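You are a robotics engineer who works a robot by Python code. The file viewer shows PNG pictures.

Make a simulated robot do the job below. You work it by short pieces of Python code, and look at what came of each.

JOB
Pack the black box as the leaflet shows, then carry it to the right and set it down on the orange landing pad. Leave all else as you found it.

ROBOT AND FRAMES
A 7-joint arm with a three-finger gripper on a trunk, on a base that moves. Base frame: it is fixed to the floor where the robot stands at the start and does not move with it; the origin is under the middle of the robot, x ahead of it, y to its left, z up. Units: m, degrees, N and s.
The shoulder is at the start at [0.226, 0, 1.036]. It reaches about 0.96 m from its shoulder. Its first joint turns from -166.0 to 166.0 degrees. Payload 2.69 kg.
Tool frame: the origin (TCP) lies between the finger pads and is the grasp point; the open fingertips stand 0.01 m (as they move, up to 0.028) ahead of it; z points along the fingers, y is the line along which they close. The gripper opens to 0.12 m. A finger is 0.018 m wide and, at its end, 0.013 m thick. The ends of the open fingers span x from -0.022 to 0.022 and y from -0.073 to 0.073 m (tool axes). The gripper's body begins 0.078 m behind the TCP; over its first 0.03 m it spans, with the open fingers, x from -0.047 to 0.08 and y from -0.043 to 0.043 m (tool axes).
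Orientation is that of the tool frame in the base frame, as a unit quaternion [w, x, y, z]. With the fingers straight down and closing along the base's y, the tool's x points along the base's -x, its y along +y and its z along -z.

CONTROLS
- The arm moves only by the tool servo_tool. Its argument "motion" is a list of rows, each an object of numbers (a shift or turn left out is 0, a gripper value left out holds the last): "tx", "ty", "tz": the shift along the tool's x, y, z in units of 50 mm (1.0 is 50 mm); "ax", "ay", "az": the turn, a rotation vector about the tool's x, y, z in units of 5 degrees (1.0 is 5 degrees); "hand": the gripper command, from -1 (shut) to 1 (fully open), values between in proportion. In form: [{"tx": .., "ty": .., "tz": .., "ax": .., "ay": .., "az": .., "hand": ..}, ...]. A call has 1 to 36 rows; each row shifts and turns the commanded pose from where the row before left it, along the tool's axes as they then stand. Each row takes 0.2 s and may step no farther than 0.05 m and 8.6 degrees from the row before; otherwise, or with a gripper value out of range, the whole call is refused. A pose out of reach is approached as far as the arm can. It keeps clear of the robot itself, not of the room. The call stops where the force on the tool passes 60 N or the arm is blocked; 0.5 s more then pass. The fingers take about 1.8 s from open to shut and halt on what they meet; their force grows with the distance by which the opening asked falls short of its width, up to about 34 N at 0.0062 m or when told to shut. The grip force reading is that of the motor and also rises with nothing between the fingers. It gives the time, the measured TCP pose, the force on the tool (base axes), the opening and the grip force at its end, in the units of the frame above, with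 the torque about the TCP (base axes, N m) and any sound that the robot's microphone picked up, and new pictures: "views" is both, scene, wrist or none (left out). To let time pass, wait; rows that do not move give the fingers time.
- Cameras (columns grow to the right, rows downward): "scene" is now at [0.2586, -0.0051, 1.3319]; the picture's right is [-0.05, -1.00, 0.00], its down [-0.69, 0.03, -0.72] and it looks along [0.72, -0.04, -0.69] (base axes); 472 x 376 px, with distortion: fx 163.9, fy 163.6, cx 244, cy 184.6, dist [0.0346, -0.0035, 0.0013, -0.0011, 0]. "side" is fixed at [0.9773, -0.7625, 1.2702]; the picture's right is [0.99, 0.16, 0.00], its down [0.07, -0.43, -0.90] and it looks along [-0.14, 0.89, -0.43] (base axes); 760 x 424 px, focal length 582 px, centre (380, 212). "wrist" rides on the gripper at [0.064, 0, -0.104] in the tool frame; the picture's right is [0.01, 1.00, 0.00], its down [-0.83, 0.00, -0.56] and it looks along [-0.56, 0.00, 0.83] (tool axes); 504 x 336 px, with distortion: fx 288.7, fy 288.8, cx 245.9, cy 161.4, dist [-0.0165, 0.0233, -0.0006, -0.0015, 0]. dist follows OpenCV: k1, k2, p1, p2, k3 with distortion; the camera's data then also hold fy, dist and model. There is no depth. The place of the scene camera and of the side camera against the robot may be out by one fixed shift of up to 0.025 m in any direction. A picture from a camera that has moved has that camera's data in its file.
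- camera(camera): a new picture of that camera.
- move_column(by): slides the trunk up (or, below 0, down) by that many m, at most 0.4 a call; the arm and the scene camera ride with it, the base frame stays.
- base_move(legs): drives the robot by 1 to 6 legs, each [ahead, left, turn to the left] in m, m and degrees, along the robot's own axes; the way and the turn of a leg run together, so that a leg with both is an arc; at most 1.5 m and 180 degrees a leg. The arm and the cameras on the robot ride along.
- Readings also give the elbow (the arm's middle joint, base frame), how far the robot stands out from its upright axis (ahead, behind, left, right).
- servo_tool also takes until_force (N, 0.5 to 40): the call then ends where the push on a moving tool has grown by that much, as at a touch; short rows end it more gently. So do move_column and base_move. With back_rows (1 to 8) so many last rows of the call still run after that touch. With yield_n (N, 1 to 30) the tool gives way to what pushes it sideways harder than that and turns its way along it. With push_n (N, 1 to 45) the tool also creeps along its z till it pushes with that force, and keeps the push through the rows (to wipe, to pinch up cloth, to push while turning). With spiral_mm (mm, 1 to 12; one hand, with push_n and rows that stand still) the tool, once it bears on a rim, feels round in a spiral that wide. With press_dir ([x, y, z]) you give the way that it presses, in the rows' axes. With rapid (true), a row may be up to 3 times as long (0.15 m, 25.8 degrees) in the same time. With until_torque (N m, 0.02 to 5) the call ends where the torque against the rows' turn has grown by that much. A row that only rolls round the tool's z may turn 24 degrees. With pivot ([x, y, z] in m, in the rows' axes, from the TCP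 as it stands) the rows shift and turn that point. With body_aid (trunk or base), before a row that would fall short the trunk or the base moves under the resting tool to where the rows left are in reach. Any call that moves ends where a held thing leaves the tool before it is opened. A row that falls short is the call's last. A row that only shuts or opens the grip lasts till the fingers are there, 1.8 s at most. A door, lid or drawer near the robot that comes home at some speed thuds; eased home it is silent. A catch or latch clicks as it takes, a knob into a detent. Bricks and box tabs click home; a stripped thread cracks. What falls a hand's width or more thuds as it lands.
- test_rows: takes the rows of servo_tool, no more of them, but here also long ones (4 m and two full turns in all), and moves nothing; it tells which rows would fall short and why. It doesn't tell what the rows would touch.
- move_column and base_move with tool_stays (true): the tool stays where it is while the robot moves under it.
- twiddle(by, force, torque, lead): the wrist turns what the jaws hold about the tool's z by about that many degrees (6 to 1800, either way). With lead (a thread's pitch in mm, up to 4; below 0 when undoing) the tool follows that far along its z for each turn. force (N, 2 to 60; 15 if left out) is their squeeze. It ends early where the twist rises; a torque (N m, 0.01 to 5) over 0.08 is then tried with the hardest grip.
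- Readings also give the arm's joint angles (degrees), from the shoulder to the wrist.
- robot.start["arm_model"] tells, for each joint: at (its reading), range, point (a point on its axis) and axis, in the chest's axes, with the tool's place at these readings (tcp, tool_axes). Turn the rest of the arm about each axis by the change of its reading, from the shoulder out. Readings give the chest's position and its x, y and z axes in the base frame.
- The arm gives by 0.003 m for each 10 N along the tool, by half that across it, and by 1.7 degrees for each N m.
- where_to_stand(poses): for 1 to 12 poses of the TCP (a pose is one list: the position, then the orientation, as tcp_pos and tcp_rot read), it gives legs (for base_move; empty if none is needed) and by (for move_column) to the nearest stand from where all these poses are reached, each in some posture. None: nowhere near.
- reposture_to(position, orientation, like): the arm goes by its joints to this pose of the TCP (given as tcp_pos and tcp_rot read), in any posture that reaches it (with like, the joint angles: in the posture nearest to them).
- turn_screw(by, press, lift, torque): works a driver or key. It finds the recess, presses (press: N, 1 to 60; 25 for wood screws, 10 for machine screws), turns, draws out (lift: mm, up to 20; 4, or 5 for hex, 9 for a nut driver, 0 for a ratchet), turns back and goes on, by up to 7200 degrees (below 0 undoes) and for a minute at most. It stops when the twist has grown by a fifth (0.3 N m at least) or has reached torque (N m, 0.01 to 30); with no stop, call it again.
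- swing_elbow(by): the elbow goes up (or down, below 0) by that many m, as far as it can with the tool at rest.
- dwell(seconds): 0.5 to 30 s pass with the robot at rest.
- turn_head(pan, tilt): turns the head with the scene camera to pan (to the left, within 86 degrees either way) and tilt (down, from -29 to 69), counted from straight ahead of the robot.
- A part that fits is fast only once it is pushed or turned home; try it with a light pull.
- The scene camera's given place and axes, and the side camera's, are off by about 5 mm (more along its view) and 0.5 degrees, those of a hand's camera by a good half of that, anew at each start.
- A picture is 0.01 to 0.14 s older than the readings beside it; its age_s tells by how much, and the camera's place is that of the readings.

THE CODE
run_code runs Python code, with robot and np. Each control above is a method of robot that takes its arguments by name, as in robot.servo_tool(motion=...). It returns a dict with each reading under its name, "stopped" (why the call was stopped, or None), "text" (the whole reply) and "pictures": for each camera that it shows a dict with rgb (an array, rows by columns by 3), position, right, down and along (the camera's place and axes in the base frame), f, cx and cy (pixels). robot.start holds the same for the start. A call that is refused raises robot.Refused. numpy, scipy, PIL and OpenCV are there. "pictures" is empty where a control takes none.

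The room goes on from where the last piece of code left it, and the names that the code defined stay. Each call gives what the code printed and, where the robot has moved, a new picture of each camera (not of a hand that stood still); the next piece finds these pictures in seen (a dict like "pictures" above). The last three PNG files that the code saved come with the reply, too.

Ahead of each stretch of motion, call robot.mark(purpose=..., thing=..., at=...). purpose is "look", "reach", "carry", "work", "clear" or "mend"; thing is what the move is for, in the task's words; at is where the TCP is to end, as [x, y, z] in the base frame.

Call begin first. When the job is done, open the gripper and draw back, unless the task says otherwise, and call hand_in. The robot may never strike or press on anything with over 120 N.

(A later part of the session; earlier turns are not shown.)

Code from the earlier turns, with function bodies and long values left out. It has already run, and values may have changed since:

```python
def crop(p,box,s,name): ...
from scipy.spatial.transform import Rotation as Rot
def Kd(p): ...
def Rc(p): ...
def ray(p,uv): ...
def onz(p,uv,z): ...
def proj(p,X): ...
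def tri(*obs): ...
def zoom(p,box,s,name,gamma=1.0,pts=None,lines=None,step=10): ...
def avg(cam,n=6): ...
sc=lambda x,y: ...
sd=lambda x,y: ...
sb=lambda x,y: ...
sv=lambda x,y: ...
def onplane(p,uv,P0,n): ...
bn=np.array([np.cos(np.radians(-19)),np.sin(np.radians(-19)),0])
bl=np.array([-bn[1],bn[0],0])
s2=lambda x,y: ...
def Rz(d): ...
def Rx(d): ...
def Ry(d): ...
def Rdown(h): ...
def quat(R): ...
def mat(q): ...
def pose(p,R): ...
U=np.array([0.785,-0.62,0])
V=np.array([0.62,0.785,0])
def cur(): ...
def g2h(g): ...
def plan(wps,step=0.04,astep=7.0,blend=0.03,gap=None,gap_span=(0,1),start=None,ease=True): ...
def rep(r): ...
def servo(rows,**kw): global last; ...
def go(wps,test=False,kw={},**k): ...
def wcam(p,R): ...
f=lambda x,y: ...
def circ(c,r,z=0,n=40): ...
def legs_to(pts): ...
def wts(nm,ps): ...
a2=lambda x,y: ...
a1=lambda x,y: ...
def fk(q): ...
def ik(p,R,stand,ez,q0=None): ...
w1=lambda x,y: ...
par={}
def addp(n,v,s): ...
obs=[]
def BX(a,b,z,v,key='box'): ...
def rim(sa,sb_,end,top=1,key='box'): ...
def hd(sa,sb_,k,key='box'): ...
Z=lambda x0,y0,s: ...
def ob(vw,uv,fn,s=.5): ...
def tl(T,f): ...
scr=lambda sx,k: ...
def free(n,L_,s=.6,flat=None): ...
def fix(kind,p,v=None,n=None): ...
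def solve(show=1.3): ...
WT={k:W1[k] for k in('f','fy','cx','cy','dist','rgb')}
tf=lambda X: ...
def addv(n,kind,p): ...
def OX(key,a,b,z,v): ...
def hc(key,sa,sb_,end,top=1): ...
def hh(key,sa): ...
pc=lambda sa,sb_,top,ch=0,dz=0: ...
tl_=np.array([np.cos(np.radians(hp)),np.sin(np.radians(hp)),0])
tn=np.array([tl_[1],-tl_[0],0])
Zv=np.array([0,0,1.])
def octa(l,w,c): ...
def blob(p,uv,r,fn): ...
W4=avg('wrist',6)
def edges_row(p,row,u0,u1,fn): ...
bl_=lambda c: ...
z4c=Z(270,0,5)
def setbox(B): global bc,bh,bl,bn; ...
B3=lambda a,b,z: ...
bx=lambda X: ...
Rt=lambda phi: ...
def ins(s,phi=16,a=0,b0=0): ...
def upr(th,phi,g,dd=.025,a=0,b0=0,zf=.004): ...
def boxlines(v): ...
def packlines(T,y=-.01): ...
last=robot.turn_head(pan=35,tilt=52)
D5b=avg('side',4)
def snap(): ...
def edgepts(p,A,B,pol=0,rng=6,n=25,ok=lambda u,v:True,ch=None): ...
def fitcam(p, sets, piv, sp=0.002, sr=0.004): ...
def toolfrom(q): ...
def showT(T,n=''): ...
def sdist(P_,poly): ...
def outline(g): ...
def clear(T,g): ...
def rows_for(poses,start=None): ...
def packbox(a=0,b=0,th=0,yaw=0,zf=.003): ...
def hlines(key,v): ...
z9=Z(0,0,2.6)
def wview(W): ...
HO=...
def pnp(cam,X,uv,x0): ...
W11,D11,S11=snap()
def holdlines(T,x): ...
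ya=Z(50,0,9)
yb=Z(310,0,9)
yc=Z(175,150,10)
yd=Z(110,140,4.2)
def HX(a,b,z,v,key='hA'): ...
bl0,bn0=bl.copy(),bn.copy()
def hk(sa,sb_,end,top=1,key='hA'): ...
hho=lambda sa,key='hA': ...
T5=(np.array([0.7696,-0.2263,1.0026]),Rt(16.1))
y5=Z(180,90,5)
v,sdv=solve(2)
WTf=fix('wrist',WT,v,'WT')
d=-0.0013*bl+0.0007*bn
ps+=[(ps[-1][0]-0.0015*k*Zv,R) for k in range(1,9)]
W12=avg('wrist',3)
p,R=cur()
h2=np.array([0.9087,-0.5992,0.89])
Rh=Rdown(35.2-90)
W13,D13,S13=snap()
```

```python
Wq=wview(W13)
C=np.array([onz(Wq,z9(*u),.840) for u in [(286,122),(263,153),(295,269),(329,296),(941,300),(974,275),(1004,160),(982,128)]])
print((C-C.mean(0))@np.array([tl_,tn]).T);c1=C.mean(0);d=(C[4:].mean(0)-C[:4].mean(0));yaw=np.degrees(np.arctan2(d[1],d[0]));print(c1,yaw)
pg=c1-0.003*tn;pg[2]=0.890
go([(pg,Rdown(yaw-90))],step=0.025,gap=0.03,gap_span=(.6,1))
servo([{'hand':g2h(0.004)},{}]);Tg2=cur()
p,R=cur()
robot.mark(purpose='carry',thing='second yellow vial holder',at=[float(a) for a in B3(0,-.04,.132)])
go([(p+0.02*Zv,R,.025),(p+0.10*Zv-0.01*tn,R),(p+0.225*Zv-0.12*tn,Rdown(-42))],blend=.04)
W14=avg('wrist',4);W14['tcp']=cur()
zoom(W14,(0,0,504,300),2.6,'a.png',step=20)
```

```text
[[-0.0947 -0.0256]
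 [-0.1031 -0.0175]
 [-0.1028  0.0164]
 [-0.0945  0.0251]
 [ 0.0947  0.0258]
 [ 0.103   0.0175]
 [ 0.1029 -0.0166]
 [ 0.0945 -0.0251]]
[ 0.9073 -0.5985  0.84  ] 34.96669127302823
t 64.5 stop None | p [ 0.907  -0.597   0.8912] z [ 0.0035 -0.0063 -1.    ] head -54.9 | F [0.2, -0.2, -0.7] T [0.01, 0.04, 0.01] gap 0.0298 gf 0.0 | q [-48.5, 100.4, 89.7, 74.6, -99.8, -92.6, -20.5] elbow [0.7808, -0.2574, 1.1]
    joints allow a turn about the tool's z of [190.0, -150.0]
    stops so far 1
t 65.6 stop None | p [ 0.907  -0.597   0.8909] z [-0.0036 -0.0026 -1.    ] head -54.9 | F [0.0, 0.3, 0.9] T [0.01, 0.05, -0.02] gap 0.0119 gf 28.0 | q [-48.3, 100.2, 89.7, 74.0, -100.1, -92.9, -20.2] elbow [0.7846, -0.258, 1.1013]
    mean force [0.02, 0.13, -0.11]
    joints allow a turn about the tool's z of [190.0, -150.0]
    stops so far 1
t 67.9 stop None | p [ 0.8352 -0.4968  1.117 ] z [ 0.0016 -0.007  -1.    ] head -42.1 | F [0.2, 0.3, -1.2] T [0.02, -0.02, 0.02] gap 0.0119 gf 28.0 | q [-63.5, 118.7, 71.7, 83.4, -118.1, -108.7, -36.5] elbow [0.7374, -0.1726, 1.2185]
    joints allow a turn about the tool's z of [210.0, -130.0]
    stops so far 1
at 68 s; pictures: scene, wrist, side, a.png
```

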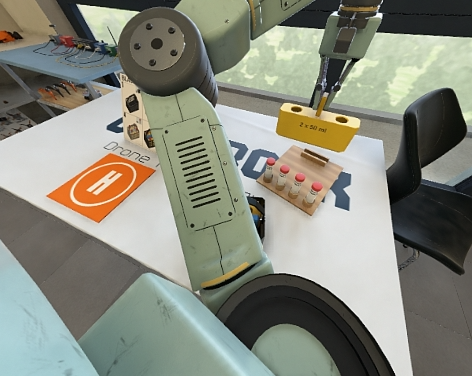

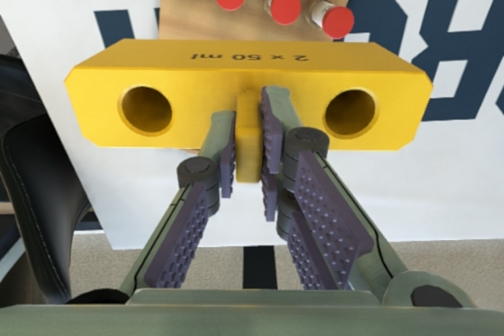

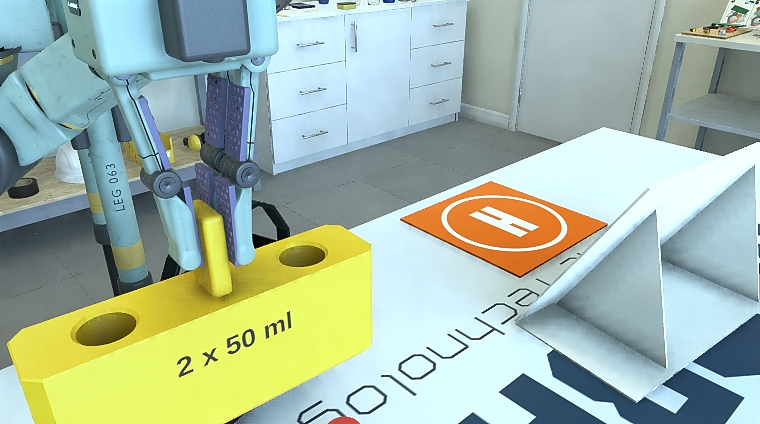

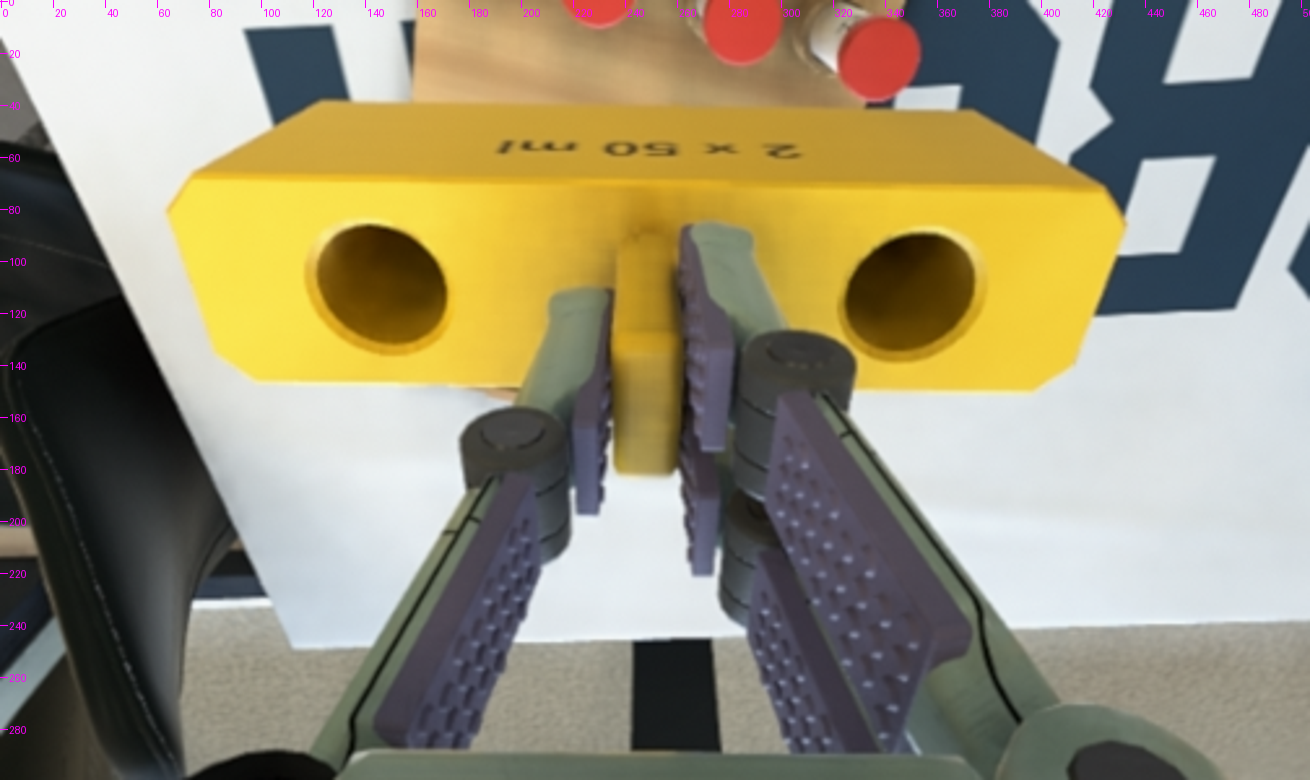

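```python
HO[8:,2]=.079
x,e=pnp(WTf,HO,np.array([z9(*u) for u in [(191,172),(166,210),(215,352),(256,381),(1034,392),(1076,363),(1127,224),(1103,186),(322,100),(973,110)]]),np.array([0,0,.05,0,0,0]))
print(x[:3],np.degrees(x[3:]),e);Hin=x
lg=legs_to([(0.108*U+0.342*V,last['robot x, y, heading'][2])]);print(lg)
last=robot.base_move(legs=lg);rep(last)
b=last['robot x, y, heading'];print(b,np.array(b)@U,np.array(b)@V);showT(cur())
Rb=Rdown(bh-90)
wp=[(B3(0,-.05,.365),Rb),(B3(0,-.046,.30),Rb),(B3(0,-.041,.268),Rb,.02)]
go(wp+[(B3(0,-.038,.13),Rb),(B3(0.06,-.038,.13),Rb),(B3(0.06,-.038,.27),Rb),(B3(0,0,.22),Rdown(bh)),(np.array([1.055,.258,1.02]),Rdown(52))],test=True)
```

```text
[-0.0015  0.0001  0.0502] [-0.2321 -0.1209  0.0281] 1.7738416120436682
[[-0.1747501176004436, 0.17649431973474716, 0.0]]
t 70.5 stop None | p [ 0.8538 -0.2518  1.1161] z [ 0.0035 -0.0077 -1.    ] head -41.7 | F [0.1, 1.3, -1.6] T [0.0, -0.01, 0.04] gap 0.0119 gf 27.9 | q [-63.4, 118.8, 71.9, 83.4, -118.1, -108.7, -37.0] elbow [0.7558, 0.0714, 1.2191]
    stops so far 1
[0.3013, 0.193, -49.2] 0.11686050000000002 0.33831100000000003
 tcp [0.0069 0.1546 0.3637] x [ 0.3751 -0.927  -0.0077] z [-0.0061  0.0059 -1.    ]
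Traceback (most recent call last):
  File "code45", line 10, in <module>
    go(wp+[(B3(0,-.038,.13),Rb),(B3(0.06,-.038,.13),Rb),(B3(0.06,-.038,.27),Rb),(B3(0,0,.22),Rdown(bh)),(np.array([1.055,.258,1.02]),Rdown(52))],test=True)
    ~~^^^^^^^^^^^^^^^^^^^^^^^^^^^^^^^^^^^^^^^^^^^^^^^^^^^^^^^^^^^^^^^^^^^^^^^^^^^^^^^^^^^^^^^^^^^^^^^^^^^^^^^^^^^^^^^^^^^^^^^^^^^^^^^^^^^^^^^^^^^^^^^^^^^^^
  File "code7", line 50, in go
    if test: print(len(rows),robot.test_rows(motion=rows)['text']);return
                             ~~~~~~~~~~~~~~~^^^^^^^^^^^^^
Refused: the rows must be a list of 1 to 36 entries
at 70 s; pictures: scene, wrist, side
```

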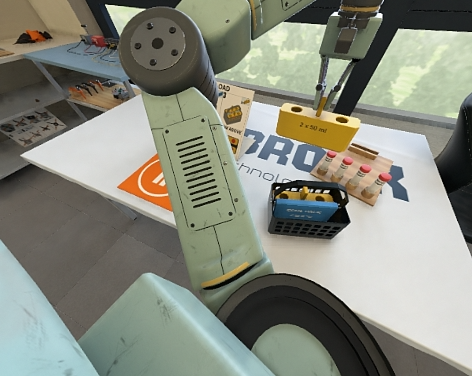

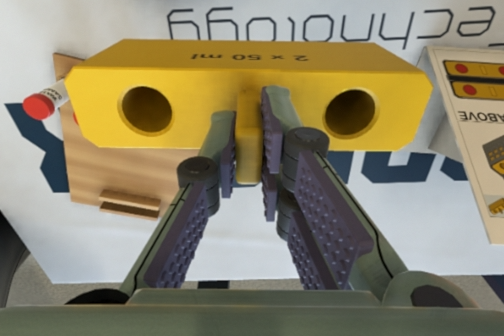

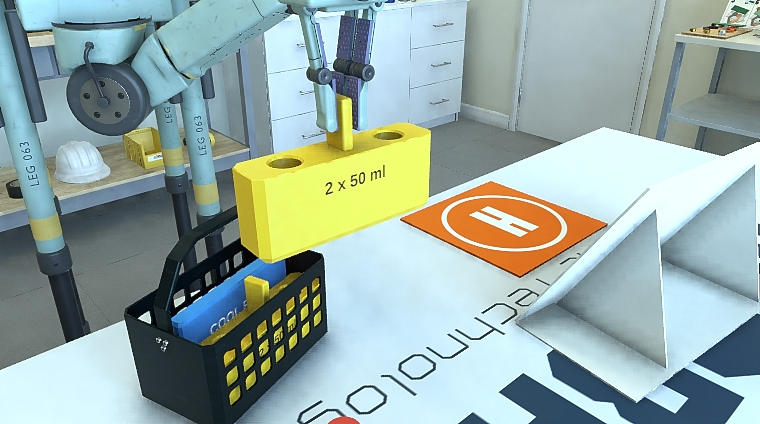

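```python
D15=avg('side',3)
zoom(fix('side',D15),(110,220,350,424),4.5,'c.png',gamma=.6,lines=boxlines(v)+packbox(zf=.002),step=20)
go(wp[:2]+[(B3(0,-.038,.13),Rb),(B3(0.06,-.038,.13),Rb),(B3(0.06,-.038,.27),Rb),(B3(0,0,.22),Rdown(bh)),(np.array([1.055,.258,1.02]),Rdown(52))],test=True,step=.08,astep=20)
r=robot.test_rows(motion=plan(wp));print(r['text'])
if 'every row' in r['text']:
    go(wp);showT(cur())
    W16,D16,S16=snap()
    zoom(wview(W16),(0,0,504,300),2.6,'a.png',gamma=.6,lines=boxlines(v),step=20)
    zoom(fix('side',D16),(100,120,360,380),4.2,'b.png',gamma=.6,step=20)
```

```text
22 every row is in reach
every row is in reach
t 72.9 stop None | p [ 0.6657 -0.1916  1.0232] z [-0.0023 -0.0016 -1.    ] head -19.3 | F [-0.3, -0.7, -0.9] T [-0.02, 0.01, -0.04] gap 0.0119 gf 28.4 | q [-75.8, 110.4, 59.4, 127.6, -125.3, -99.5, -90.3] elbow [0.758, 0.1503, 1.1794]
    joints allow a turn about the tool's z of [270.0, -20.0]
    stops so far 1
 tcp [ 0.0002 -0.0428  0.2708] x [-0.0063 -1.      0.0016] z [-0.0023 -0.0016 -1.    ]
at 73 s; pictures: scene, wrist, side, c.png, a.png, b.png
```

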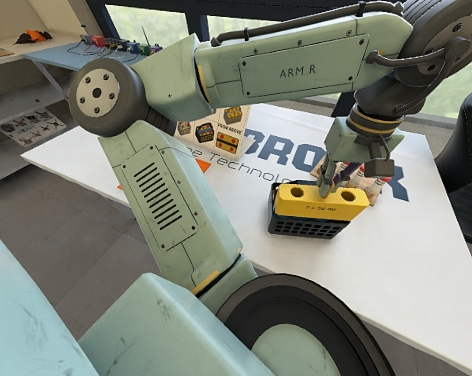

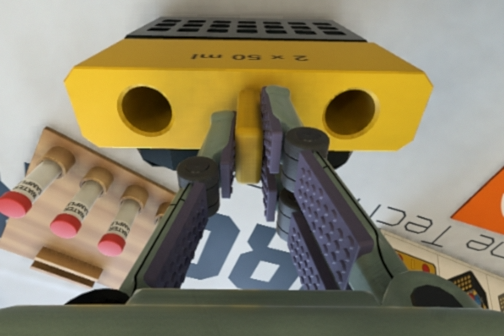

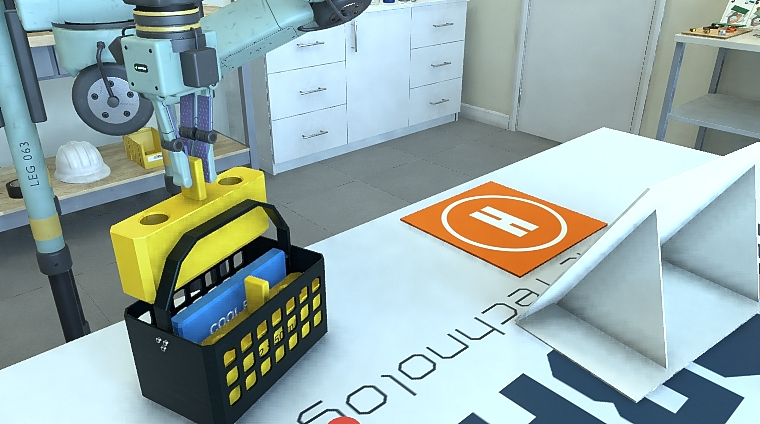

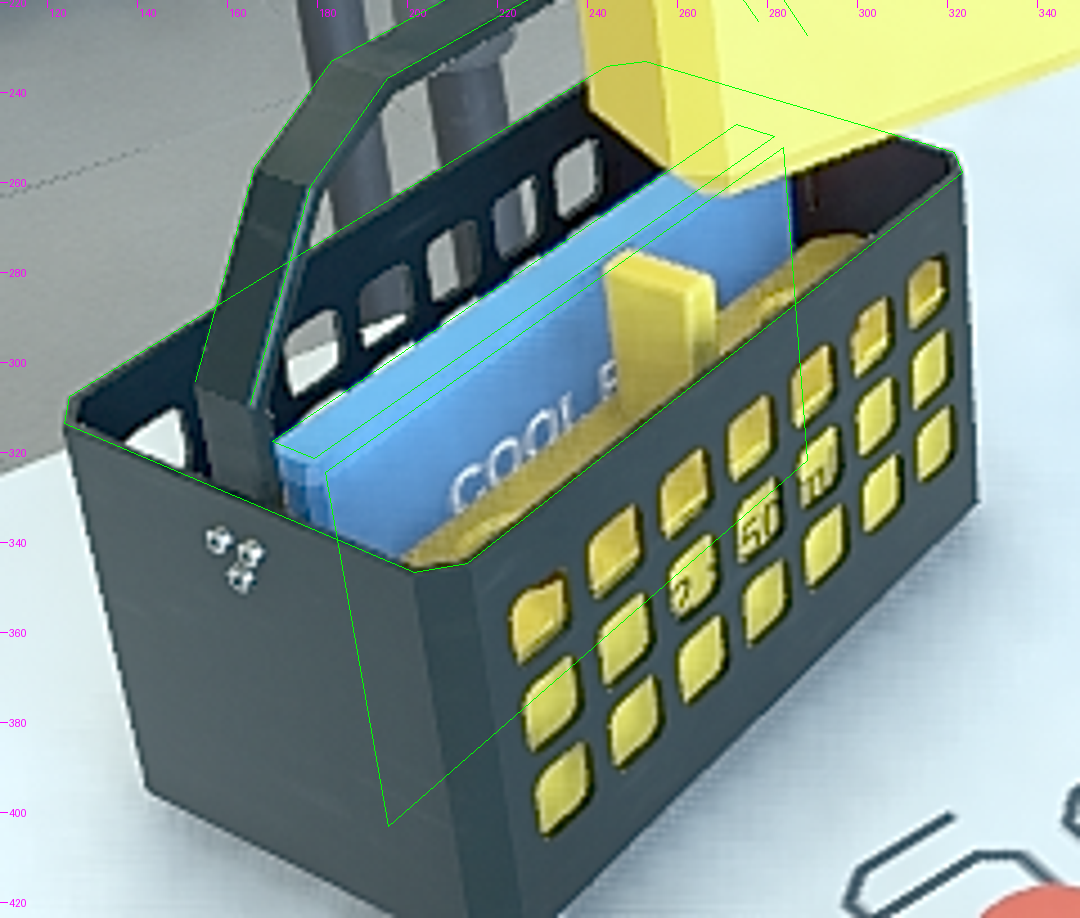

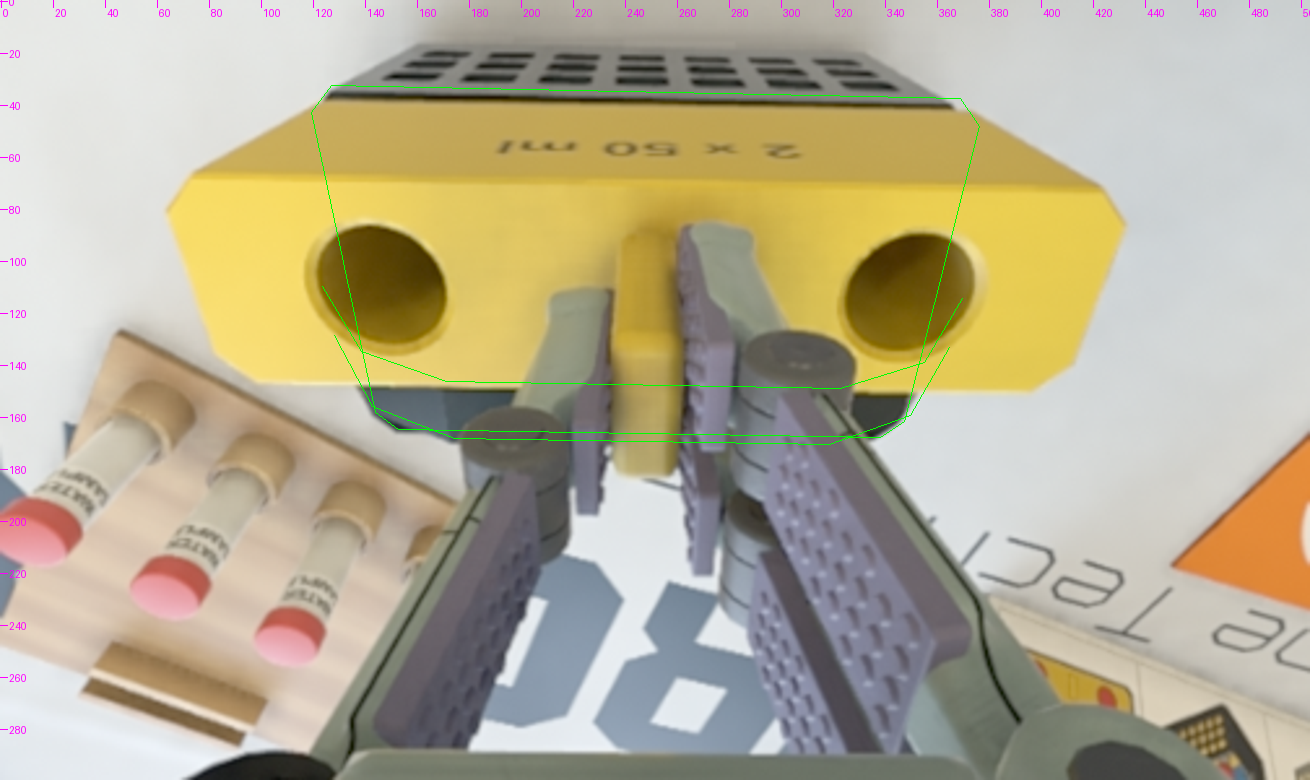

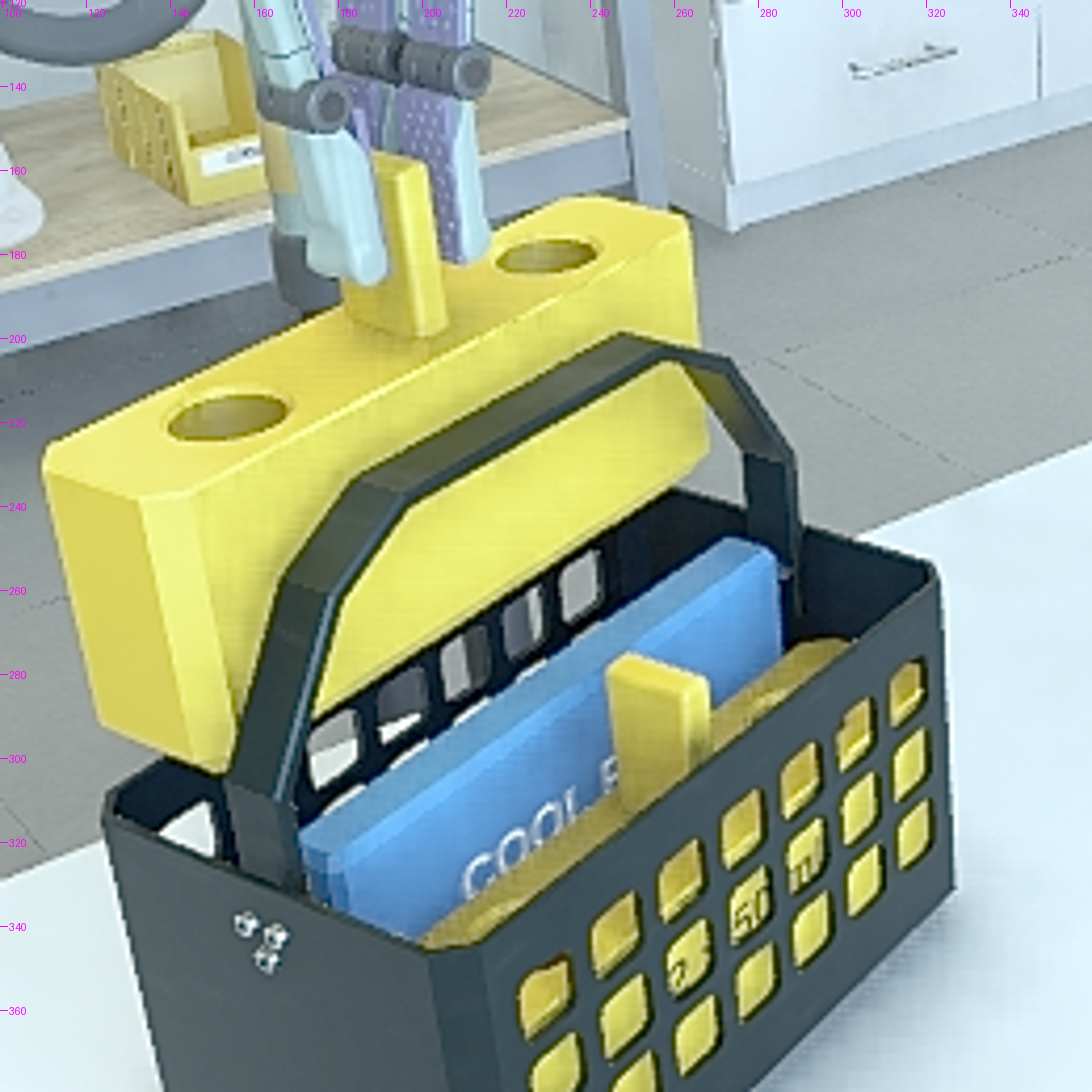

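```python
zoom(W16,(55,5,195,95),9,'a.png',gamma=.6)
zoom(W16,(305,5,445,95),9,'b.png',gamma=.6)
zoom(W16,(120,135,370,185),6,'c.png',gamma=.6)
```

```text
at 73 s; pictures: a.png, b.png, c.png
```

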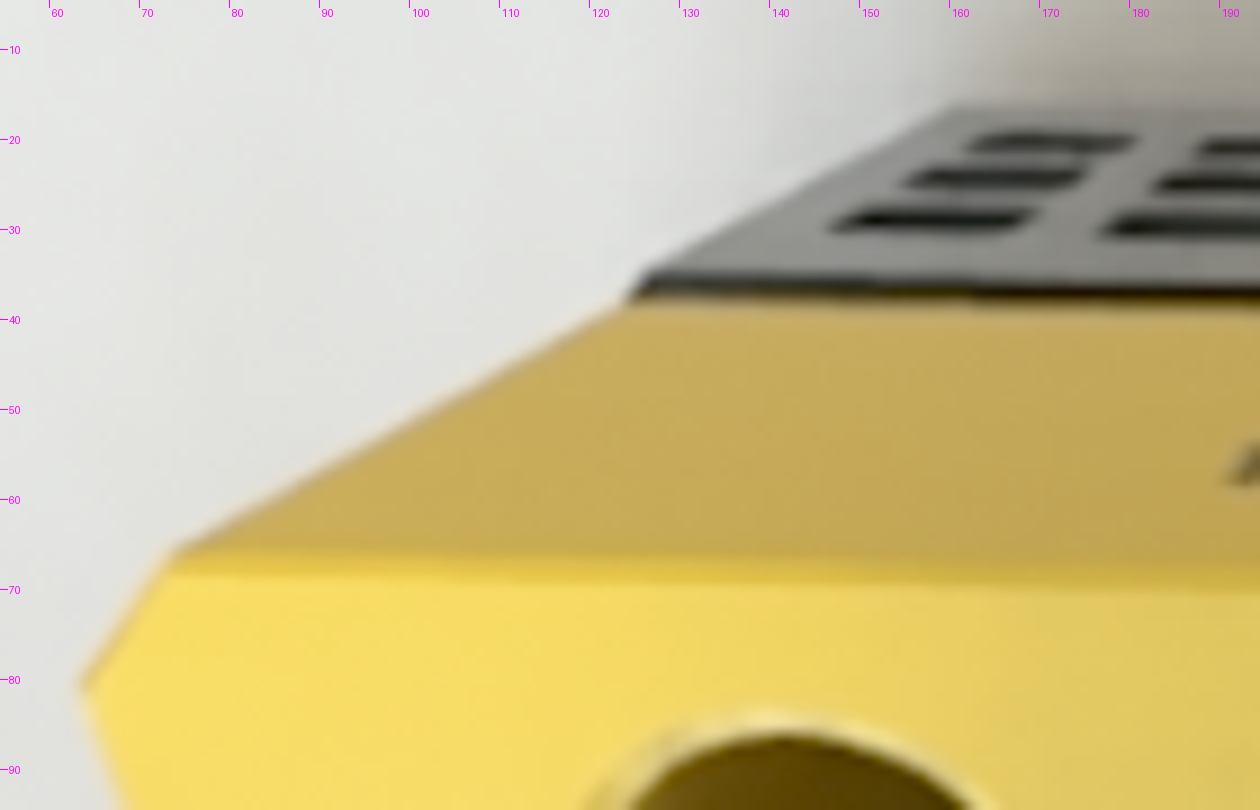

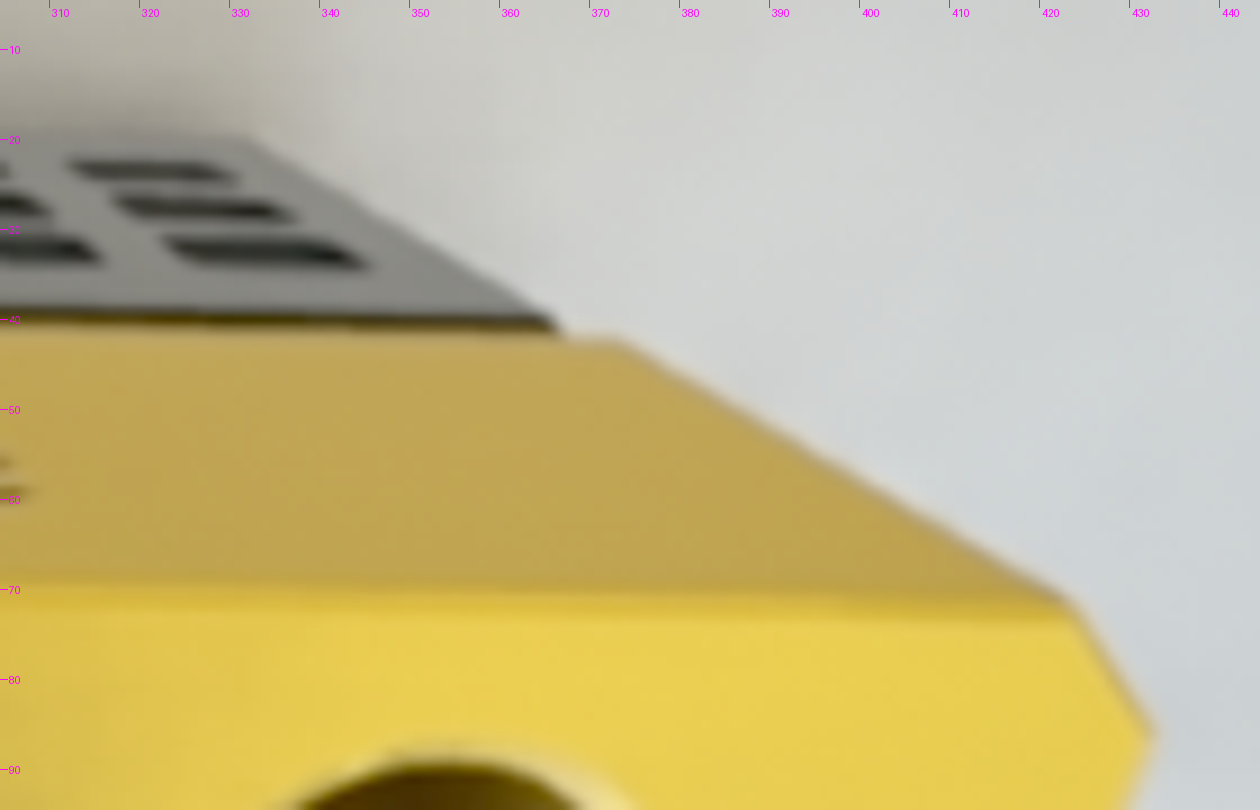

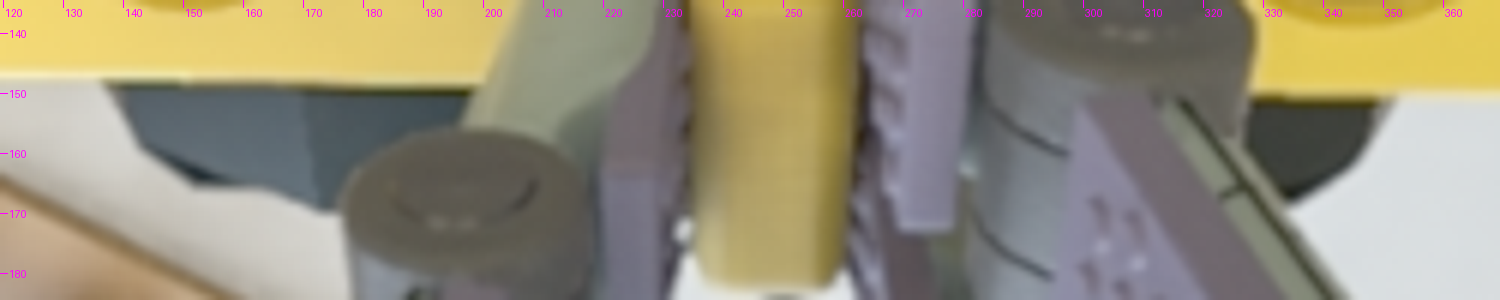

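```python
addv('W16','wrist',W16);addv('D16','side',D16);par['nW16'][2]=np.array([.001]*3+[.003]*3)
xa=Z(55,5,9);xb=Z(305,5,9);xc=Z(120,135,6);xd=Z(100,120,4.2)
addp('hB',list(B3(0,-.04,.22))+[0,0,0],np.array([.05]*3+[.03]*3))
for uv,fn in [(xa(644,270),rim(-1,-1,0)),(xa(948,104),rim(-1,-1,0,0)),(xb(551,314),rim(1,-1,0)),(xb(247,136),rim(1,-1,0,0)),(xc(195,185),rim(-1,1,0)),(xc(320,211),hd(-1,1,0)),(xc(138,147),hd(-1,1,1)),(xc(1358,162),hd(1,1,1))]: ob('W16',uv,fn)
for uv,o in [(xa(175,548),(-1,-1,0,1)),(xa(77,685),(-1,-1,1,1)),(z9(215,352),(-1,1,1,1)),(z9(256,381),(-1,1,0,1)),(z9(1034,392),(1,1,0,1)),(z9(1076,363),(1,1,1,1)),(xb(1158,735),(1,-1,1,1)),(xb(1072,598),(1,-1,0,1)),(xa(622,303),(-1,-1,0,0)),(xb(622,339),(1,-1,0,0))]: ob('W16',uv,hk(*o,key='hB'))
for uv,o in [((139,500),(-1,1,1,1)),((187,496),(-1,1,0,1)),((41,468),(-1,-1,1,1)),((48,444),(-1,-1,0,1)),((566,197),(1,-1,0,1)),((604,194),(1,-1,1,1)),((688,213),(1,1,1,1)),((692,231),(1,1,0,1)),((192,770),(-1,1,1,0)),((100,724),(-1,-1,1,0)),((709,452),(1,1,0,0))]: ob('D16',xd(*uv),hk(*o,key='hB'),.7)
ob('D16',xd(229,416),hho(-1,'hB'));ob('D16',xd(546,255),hho(1,'hB'))
for k,uv in [('v2',(288,646)),('v3',(167,599)),('v4',(36,544))]: ob('W16',z9(*uv),lambda v,k=k:v[k],1)
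for k,uv in [('v2',(372,593)),('v3',(245,540)),('v4',(103,476))]: ob('W11',z9(*uv),lambda v,k=k:v[k],1)
addv('W4','wrist',W4);addv('W14','wrist',W14)
for k,uv in [('v1',(802,735)),('v2',(919,469))]: ob('W4',z4c(*uv),lambda v,k=k:v[k],1)
ob('W14',z9(879,58),lambda v:v['v1'],.7)
v,sdv=solve(2)
for k in ['wrist','nW16','box','dim','hdl','hd','hH','hA','hB','v1','v2','v3','v4']: print(k,v[k],sdv[k])
setbox(v['box']);WTf=fix('wrist',WT,v,'WT')
for o in [(-1,1,0,1),(1,1,0,1),(-1,1,0,0),(1,1,0,0),(-1,-1,0,0),(1,-1,0,0),(-1,1,1,0),(1,1,1,0)]: print(o,bx(hk(*o,key='hB')(v)))
showT(cur())
Df=fix('side',D16)
for uv in [(303,824),(333,843),(728,537),(765,543)]: print('pack top',bx(onz(Df,xd(*uv),0.8725)))
```

```text
off S0 [361.  176.8] [-2.1  0.7]
  off S2 [217.6 151.5] [2.3 0.5]
  off S2 [229.1 155.2] [4.1 0.3]
  off WT [377.5 138.2] [ 1.2 -1.9]
  off WT [364.3 182.2] [ 1.3 -2.2]
  off WT [426.8 222.7] [-2.1  0.4]
  off W2 [228.2 246.2] [0.1 2.8]
  off S3 [137.5 215.8] [-0.7 -2.4]
  off S3 [158.9 209.2] [-0.9 -3.8]
  off W11 [142.6 227.6] [-46.6 -19.9]
  off W11 [ 93.7 207.2] [-32.9 -13.2]
  off W11 [ 39.1 182.6] [-25.   -7.1]
  off D11 [279.7 181.9] [ 2.2 -0.1]
  off W16 [ 63.7 229.9] [14.4  3.6]
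  off W16 [ 13.3 208.7] [22.9  7.9]
wrist [-0.0016 -0.0011 -0.0054  0.0006  0.0002 -0.0051] [0.0004 0.0007 0.0012 0.0018 0.0019 0.0014]
nW16 [-0.0002 -0.0009 -0.0016  0.0002  0.0055  0.    ] [0.0007 0.0007 0.0007 0.002  0.0025 0.0018]
box [ 0.7056 -0.2061  0.7536 70.1634] [0.0005 0.0006 0.0015 0.0994]
dim [0.1087 0.0661 0.0083 0.1193] [0.0004 0.0002 0.0002 0.0008]
hdl [0.0091 0.052  0.2065 0.0791 0.1913 0.106  0.1468] [0.0001 0.0002 0.0009 0.0003 0.0009 0.0004 0.0009]
hd [0.1034 0.0252 0.0081 0.8395 0.0605 0.7616] [0.0003 0.0001 0.0001 0.0015 0.0002 0.0023]
hH [0.0771] [0.0005]
hA [ 0.7392 -0.2171  0.9694 -0.013  -0.0039 -0.004 ] [0.0005 0.0006 0.0012 0.006  0.0026 0.0022]
hB [ 0.6652 -0.1899  0.9733 -0.0014 -0.0054  0.0042] [0.0005 0.0006 0.0012 0.0038 0.0024 0.0021]
v1 [ 0.8888 -0.4101  0.8701] [0.0011 0.001  0.0019]
v2 [ 0.8398 -0.4447  0.8704] [0.0011 0.0011 0.0017]
v3 [ 0.8249 -0.5049  0.8383] [0.0127 0.0095 0.0113]
v4 [ 0.7871 -0.5585  0.8227] [0.015  0.0144 0.0147]
(-1, 1, 0, 1) [-0.0936 -0.0175  0.2193]
(1, 1, 0, 1) [ 0.097  -0.0189  0.2203]
(-1, 1, 0, 0) [-0.0932 -0.0174  0.1422]
(1, 1, 0, 0) [ 0.0974 -0.0188  0.1432]
(-1, -1, 0, 0) [-0.0936 -0.0678  0.1421]
(1, -1, 0, 0) [ 0.097  -0.0693  0.1431]
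(-1, 1, 1, 0) [-0.1013 -0.0254  0.1421]
(1, 1, 1, 0) [ 0.1054 -0.027   0.1432]
 tcp [ 0.0001 -0.0424  0.2696] x [-0.0087 -1.      0.0016] z [-0.0023 -0.0016 -1.    ]
pack top [-0.0851 -0.0094  0.1189]
pack top [-0.0873  0.0037  0.1189]
pack top [ 0.0908 -0.0088  0.1189]
pack top [0.0935 0.0038 0.1189]
at 73 s; pictures: none, as the robot has not moved
```

```python
for i,o in enumerate(obs):
    for k,uv in [('v1',(372,593)),('v2',(245,540)),('v3',(103,476))]:
        if o[0]=='W11' and np.allclose(o[1],z9(*uv)): obs[i]=(o[0],o[1],lambda v,k=k:v[k],1)
v,sdv=solve(2)
for k in ['wrist','box','dim','v1','v2','v3','v4']: print(k,v[k],sdv[k])
setbox(v['box']);WTf=fix('wrist',WT,v,'WT')
C=np.array([bx(hk(*o,key='hB')(v)) for o in [(-1,1,0,0),(1,1,0,0),(-1,-1,0,0),(1,-1,0,0)]]);print(C)
c=C.mean(0);yawe=np.degrees((C[1,1]-C[0,1])/(C[1,0]-C[0,0]));print(c,yawe)
p,R=cur();d=-c[0]*bl+(-0.0372-c[1])*bn;R2=Rz(yawe)@R
if np.linalg.norm(d)<0.009:
    cmd=(p+d-0.016*Zv,R2)
    servo(rows_for([(p+0.5*d-0.004*Zv,R2),(p+d-0.010*Zv,R2),cmd]));showT(cur())
    W17,D17,S17=snap()
    zoom(W17,(100,5,400,75),5,'a.png',gamma=.6)
    zoom(D17,(100,220,220,340),8,'b.png',gamma=.6)
```

```text
off WT [377.5 138.2] [ 1.2 -1.8]
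  off WT [364.3 182.2] [ 1.2 -2.2]
  off WT [426.8 222.7] [-2.1  0.4]
  off W2 [228.2 246.2] [0.1 2.8]
wrist [-0.0019 -0.0012 -0.0058  0.0002  0.0016 -0.0057] [0.0004 0.0007 0.0012 0.0018 0.0018 0.0014]
box [ 0.7058 -0.2063  0.7533 70.258 ] [0.0005 0.0006 0.0015 0.0933]
dim [0.1089 0.0662 0.0083 0.1194] [0.0004 0.0002 0.0002 0.0008]
v1 [ 0.8883 -0.4098  0.8706] [0.001  0.0009 0.0017]
v2 [ 0.8382 -0.4453  0.8713] [0.001  0.001  0.0016]
v3 [ 0.7881 -0.4815  0.8709] [0.0016 0.0021 0.0023]
v4 [ 0.7384 -0.5172  0.8697] [0.0019 0.0026 0.0026]
[[-0.0933 -0.0177  0.1423]
 [ 0.0976 -0.0186  0.1434]
 [-0.0935 -0.0682  0.1422]
 [ 0.0973 -0.0691  0.1433]]
[ 0.002  -0.0434  0.1428] -0.2627234070895947
t 73.9 stop None | p [ 0.6723 -0.196   1.0056] z [-0.0043 -0.0013 -1.    ] head -19.9 | F [0.5, 0.4, -1.4] T [-0.03, 0.01, 0.03] gap 0.0119 gf 28.1 | q [-75.2, 109.1, 61.8, 128.2, -122.8, -98.4, -89.5] elbow [0.7624, 0.1486, 1.17]
    joints allow a turn about the tool's z of [270.0, -20.0]
    stops so far 1
 tcp [-0.0016 -0.035   0.2523] x [ 0.0032 -1.      0.0036] z [-0.0027 -0.0036 -1.    ]
at 74 s; pictures: scene, wrist, side, a.png, b.png
```

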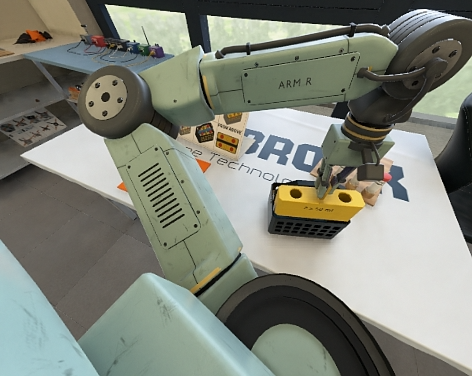

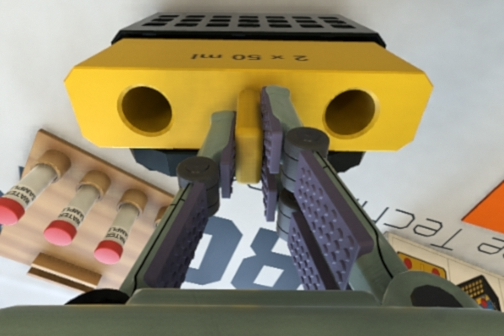

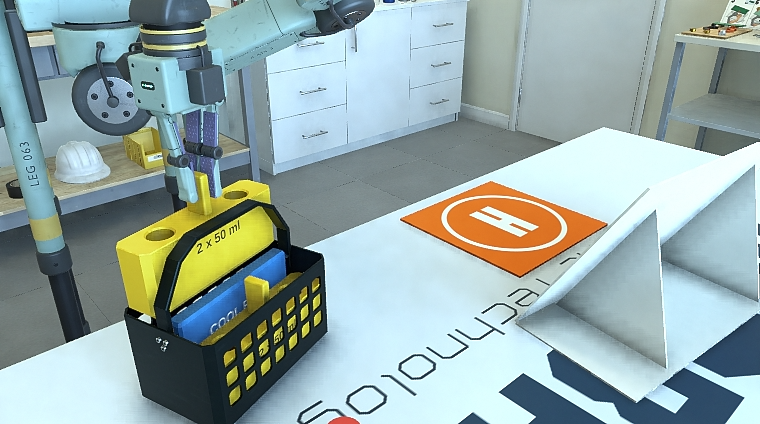

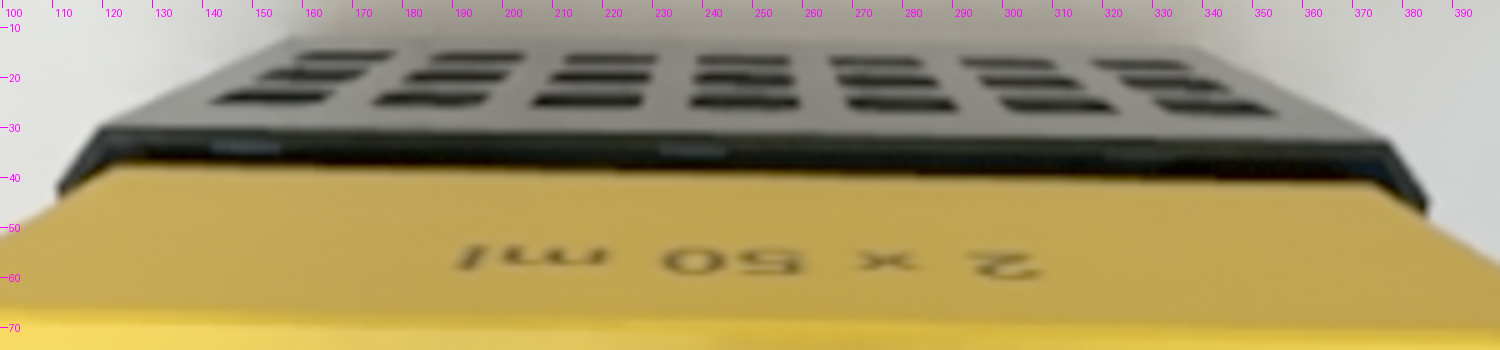

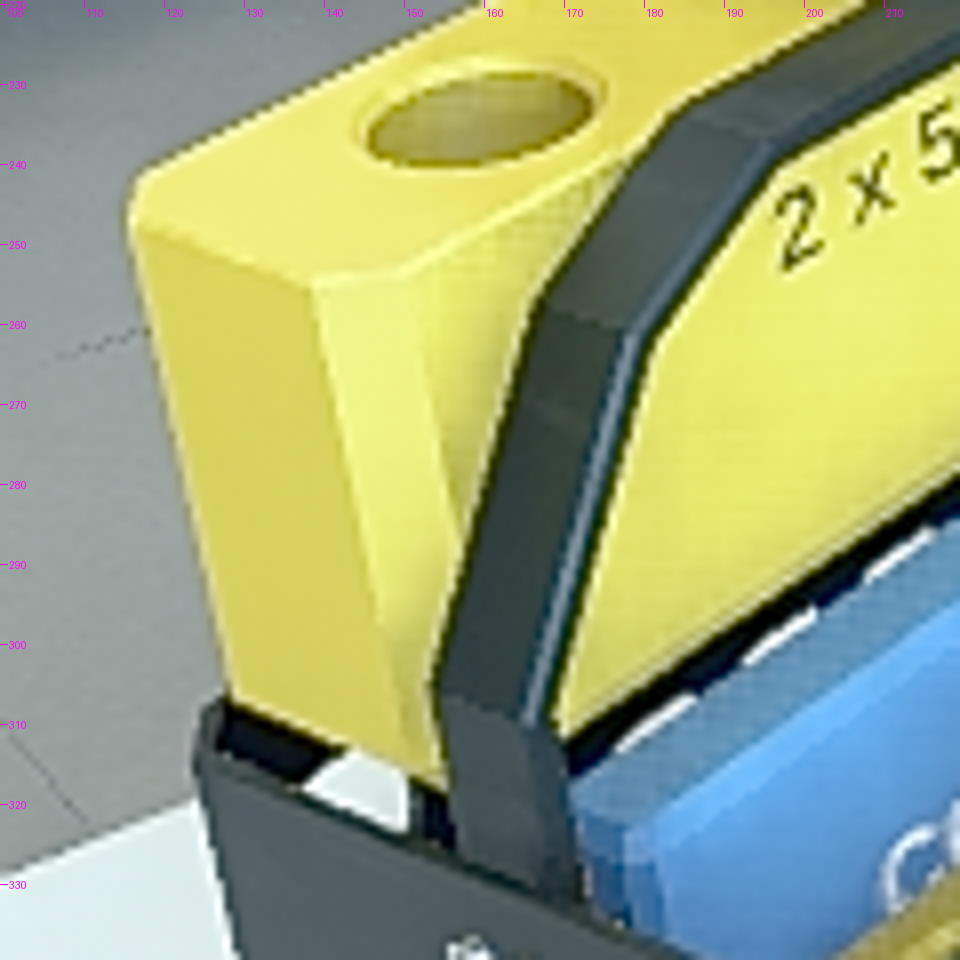

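```python
p,R=cur();d=-0.0005*bn
ps=[(p+d-0.004*k*Zv,R) for k in (1,2,3)]+[(p+d-(0.012+0.0205*k)*Zv,R) for k in range(1,6)]
ps+=[(ps[-1][0]-0.0015*k*Zv,R) for k in range(1,8)]
servo(rows_for(ps),until_force=3.5);showT(cur())
```

```text
t 80.4 stop stopped in row 15: the force on the tool changed by as much as was asked; the commanded pose now lies on the row's line, as far along as the tool got | p [ 0.6718 -0.1963  0.8858] z [ 0.0016 -0.0023 -1.    ] head -19.9 | F [0.0, 0.4, 0.4] T [-0.06, 0.01, 0.0] gap 0.0119 gf 28.2 | q [-75.1, 102.3, 78.6, 137.5, -106.5, -88.4, -92.7] elbow [0.7802, 0.1487, 1.1182]
    joints allow a turn about the tool's z of [270.0, -80.0]
    stops so far 1
    stopped in row 15 the force on the tool changed by as much as was asked; the commanded pose now lies on the row's line, as far along as the tool got
 tcp [-0.0021 -0.0354  0.1325] x [ 0.0032 -1.     -0.0023] z [-0.0016  0.0023 -1.    ]
at 80 s; pictures: scene, wrist, side
```

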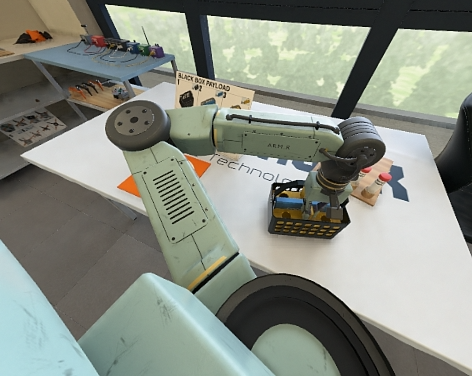

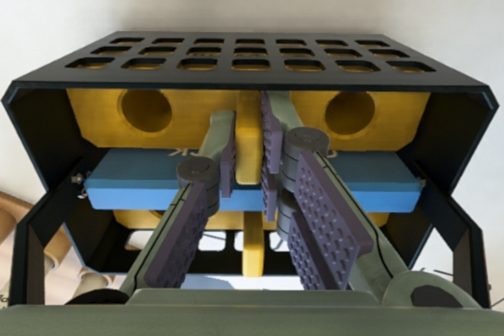

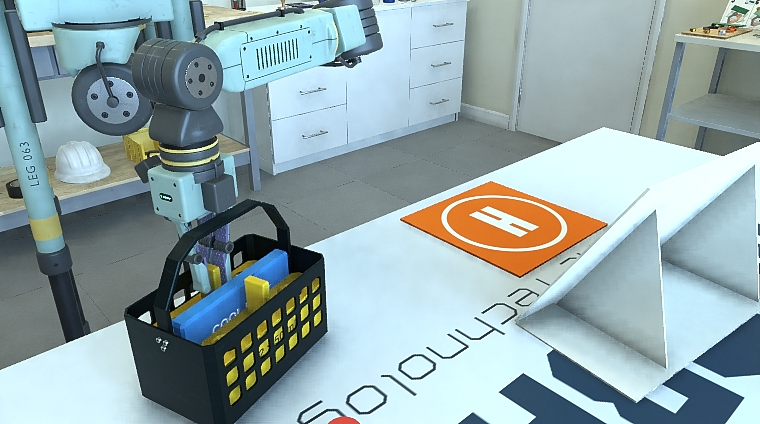

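```python
W18=avg('wrist',4);W18['tcp']=cur()
p,R=cur()
robot.mark(purpose='clear',thing='second yellow vial holder',at=[float(a) for a in p+0.12*Zv])
servo([{'hand':g2h(0.054)}])
Rb=Rdown(bh-90)
vv=v['v1'].copy();robot.mark(purpose='reach',thing='first vial',at=[float(a) for a in vv+0.011*Zv])
go([(p+0.02*Zv-0.002*bn,R,.02),(p+0.07*Zv-0.006*bn,R),(p+0.145*Zv-0.006*bn,R),(B3(-.05,.07,.275),Rb),(vv+0.10*Zv,Rb),(vv+0.055*Zv,Rb)],blend=.03)
W19,D19,S19=snap()
zoom(wview(W19),(100,0,400,200),4,'a.png',lines=[circ(vv,.0175,vv[2])],step=20)
holes={(sa,sb_):B3(sa*.0605,sb_*.0365,.081) for sa in(1,-1) for sb_ in (1,-1)}
zoom(wview(W18),(0,0,504,300),2.6,'b.png',gamma=.6,lines=boxlines(v)[:1]+[circ(h,.0146,h[2]) for h in holes.values()],step=20)
zoom(wview(W12),(0,0,504,160),2.6,'c.png',gamma=.6,lines=packbox(zf=.001)[:1]+[circ(holes[k],.0146,holes[k][2]) for k in [(1,1),(-1,1)]],step=20)
```

```text
t 81.3 stop None | p [ 0.6718 -0.1963  0.8857] z [ 0.003   0.0056 -1.    ] head -19.8 | F [0.1, 1.2, 0.0] T [-0.02, 0.02, 0.0] gap 0.054 gf 0.0 | q [-74.7, 102.5, 78.7, 137.3, -106.6, -88.7, -92.8] elbow [0.7753, 0.148, 1.1223]
    mean force [-0.14, 0.06, 0.01]
    joints allow a turn about the tool's z of [270.0, -80.0]
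    stops so far 1
t 84.8 stop None | p [ 0.8878 -0.4068  0.9263] z [-0.0027 -0.0036 -1.    ] head -20.0 | F [-0.4, 0.2, 0.5] T [0.0, -0.01, 0.0] gap 0.054 gf 0.1 | q [-40.2, 102.2, 87.4, 69.7, -100.8, -96.4, -59.6] elbow [0.7905, -0.0622, 1.1143]
    joints allow a turn about the tool's z of [230.0, -110.0]
    stops so far 1
at 85 s; pictures: scene, wrist, side, a.png, b.png, c.png
```

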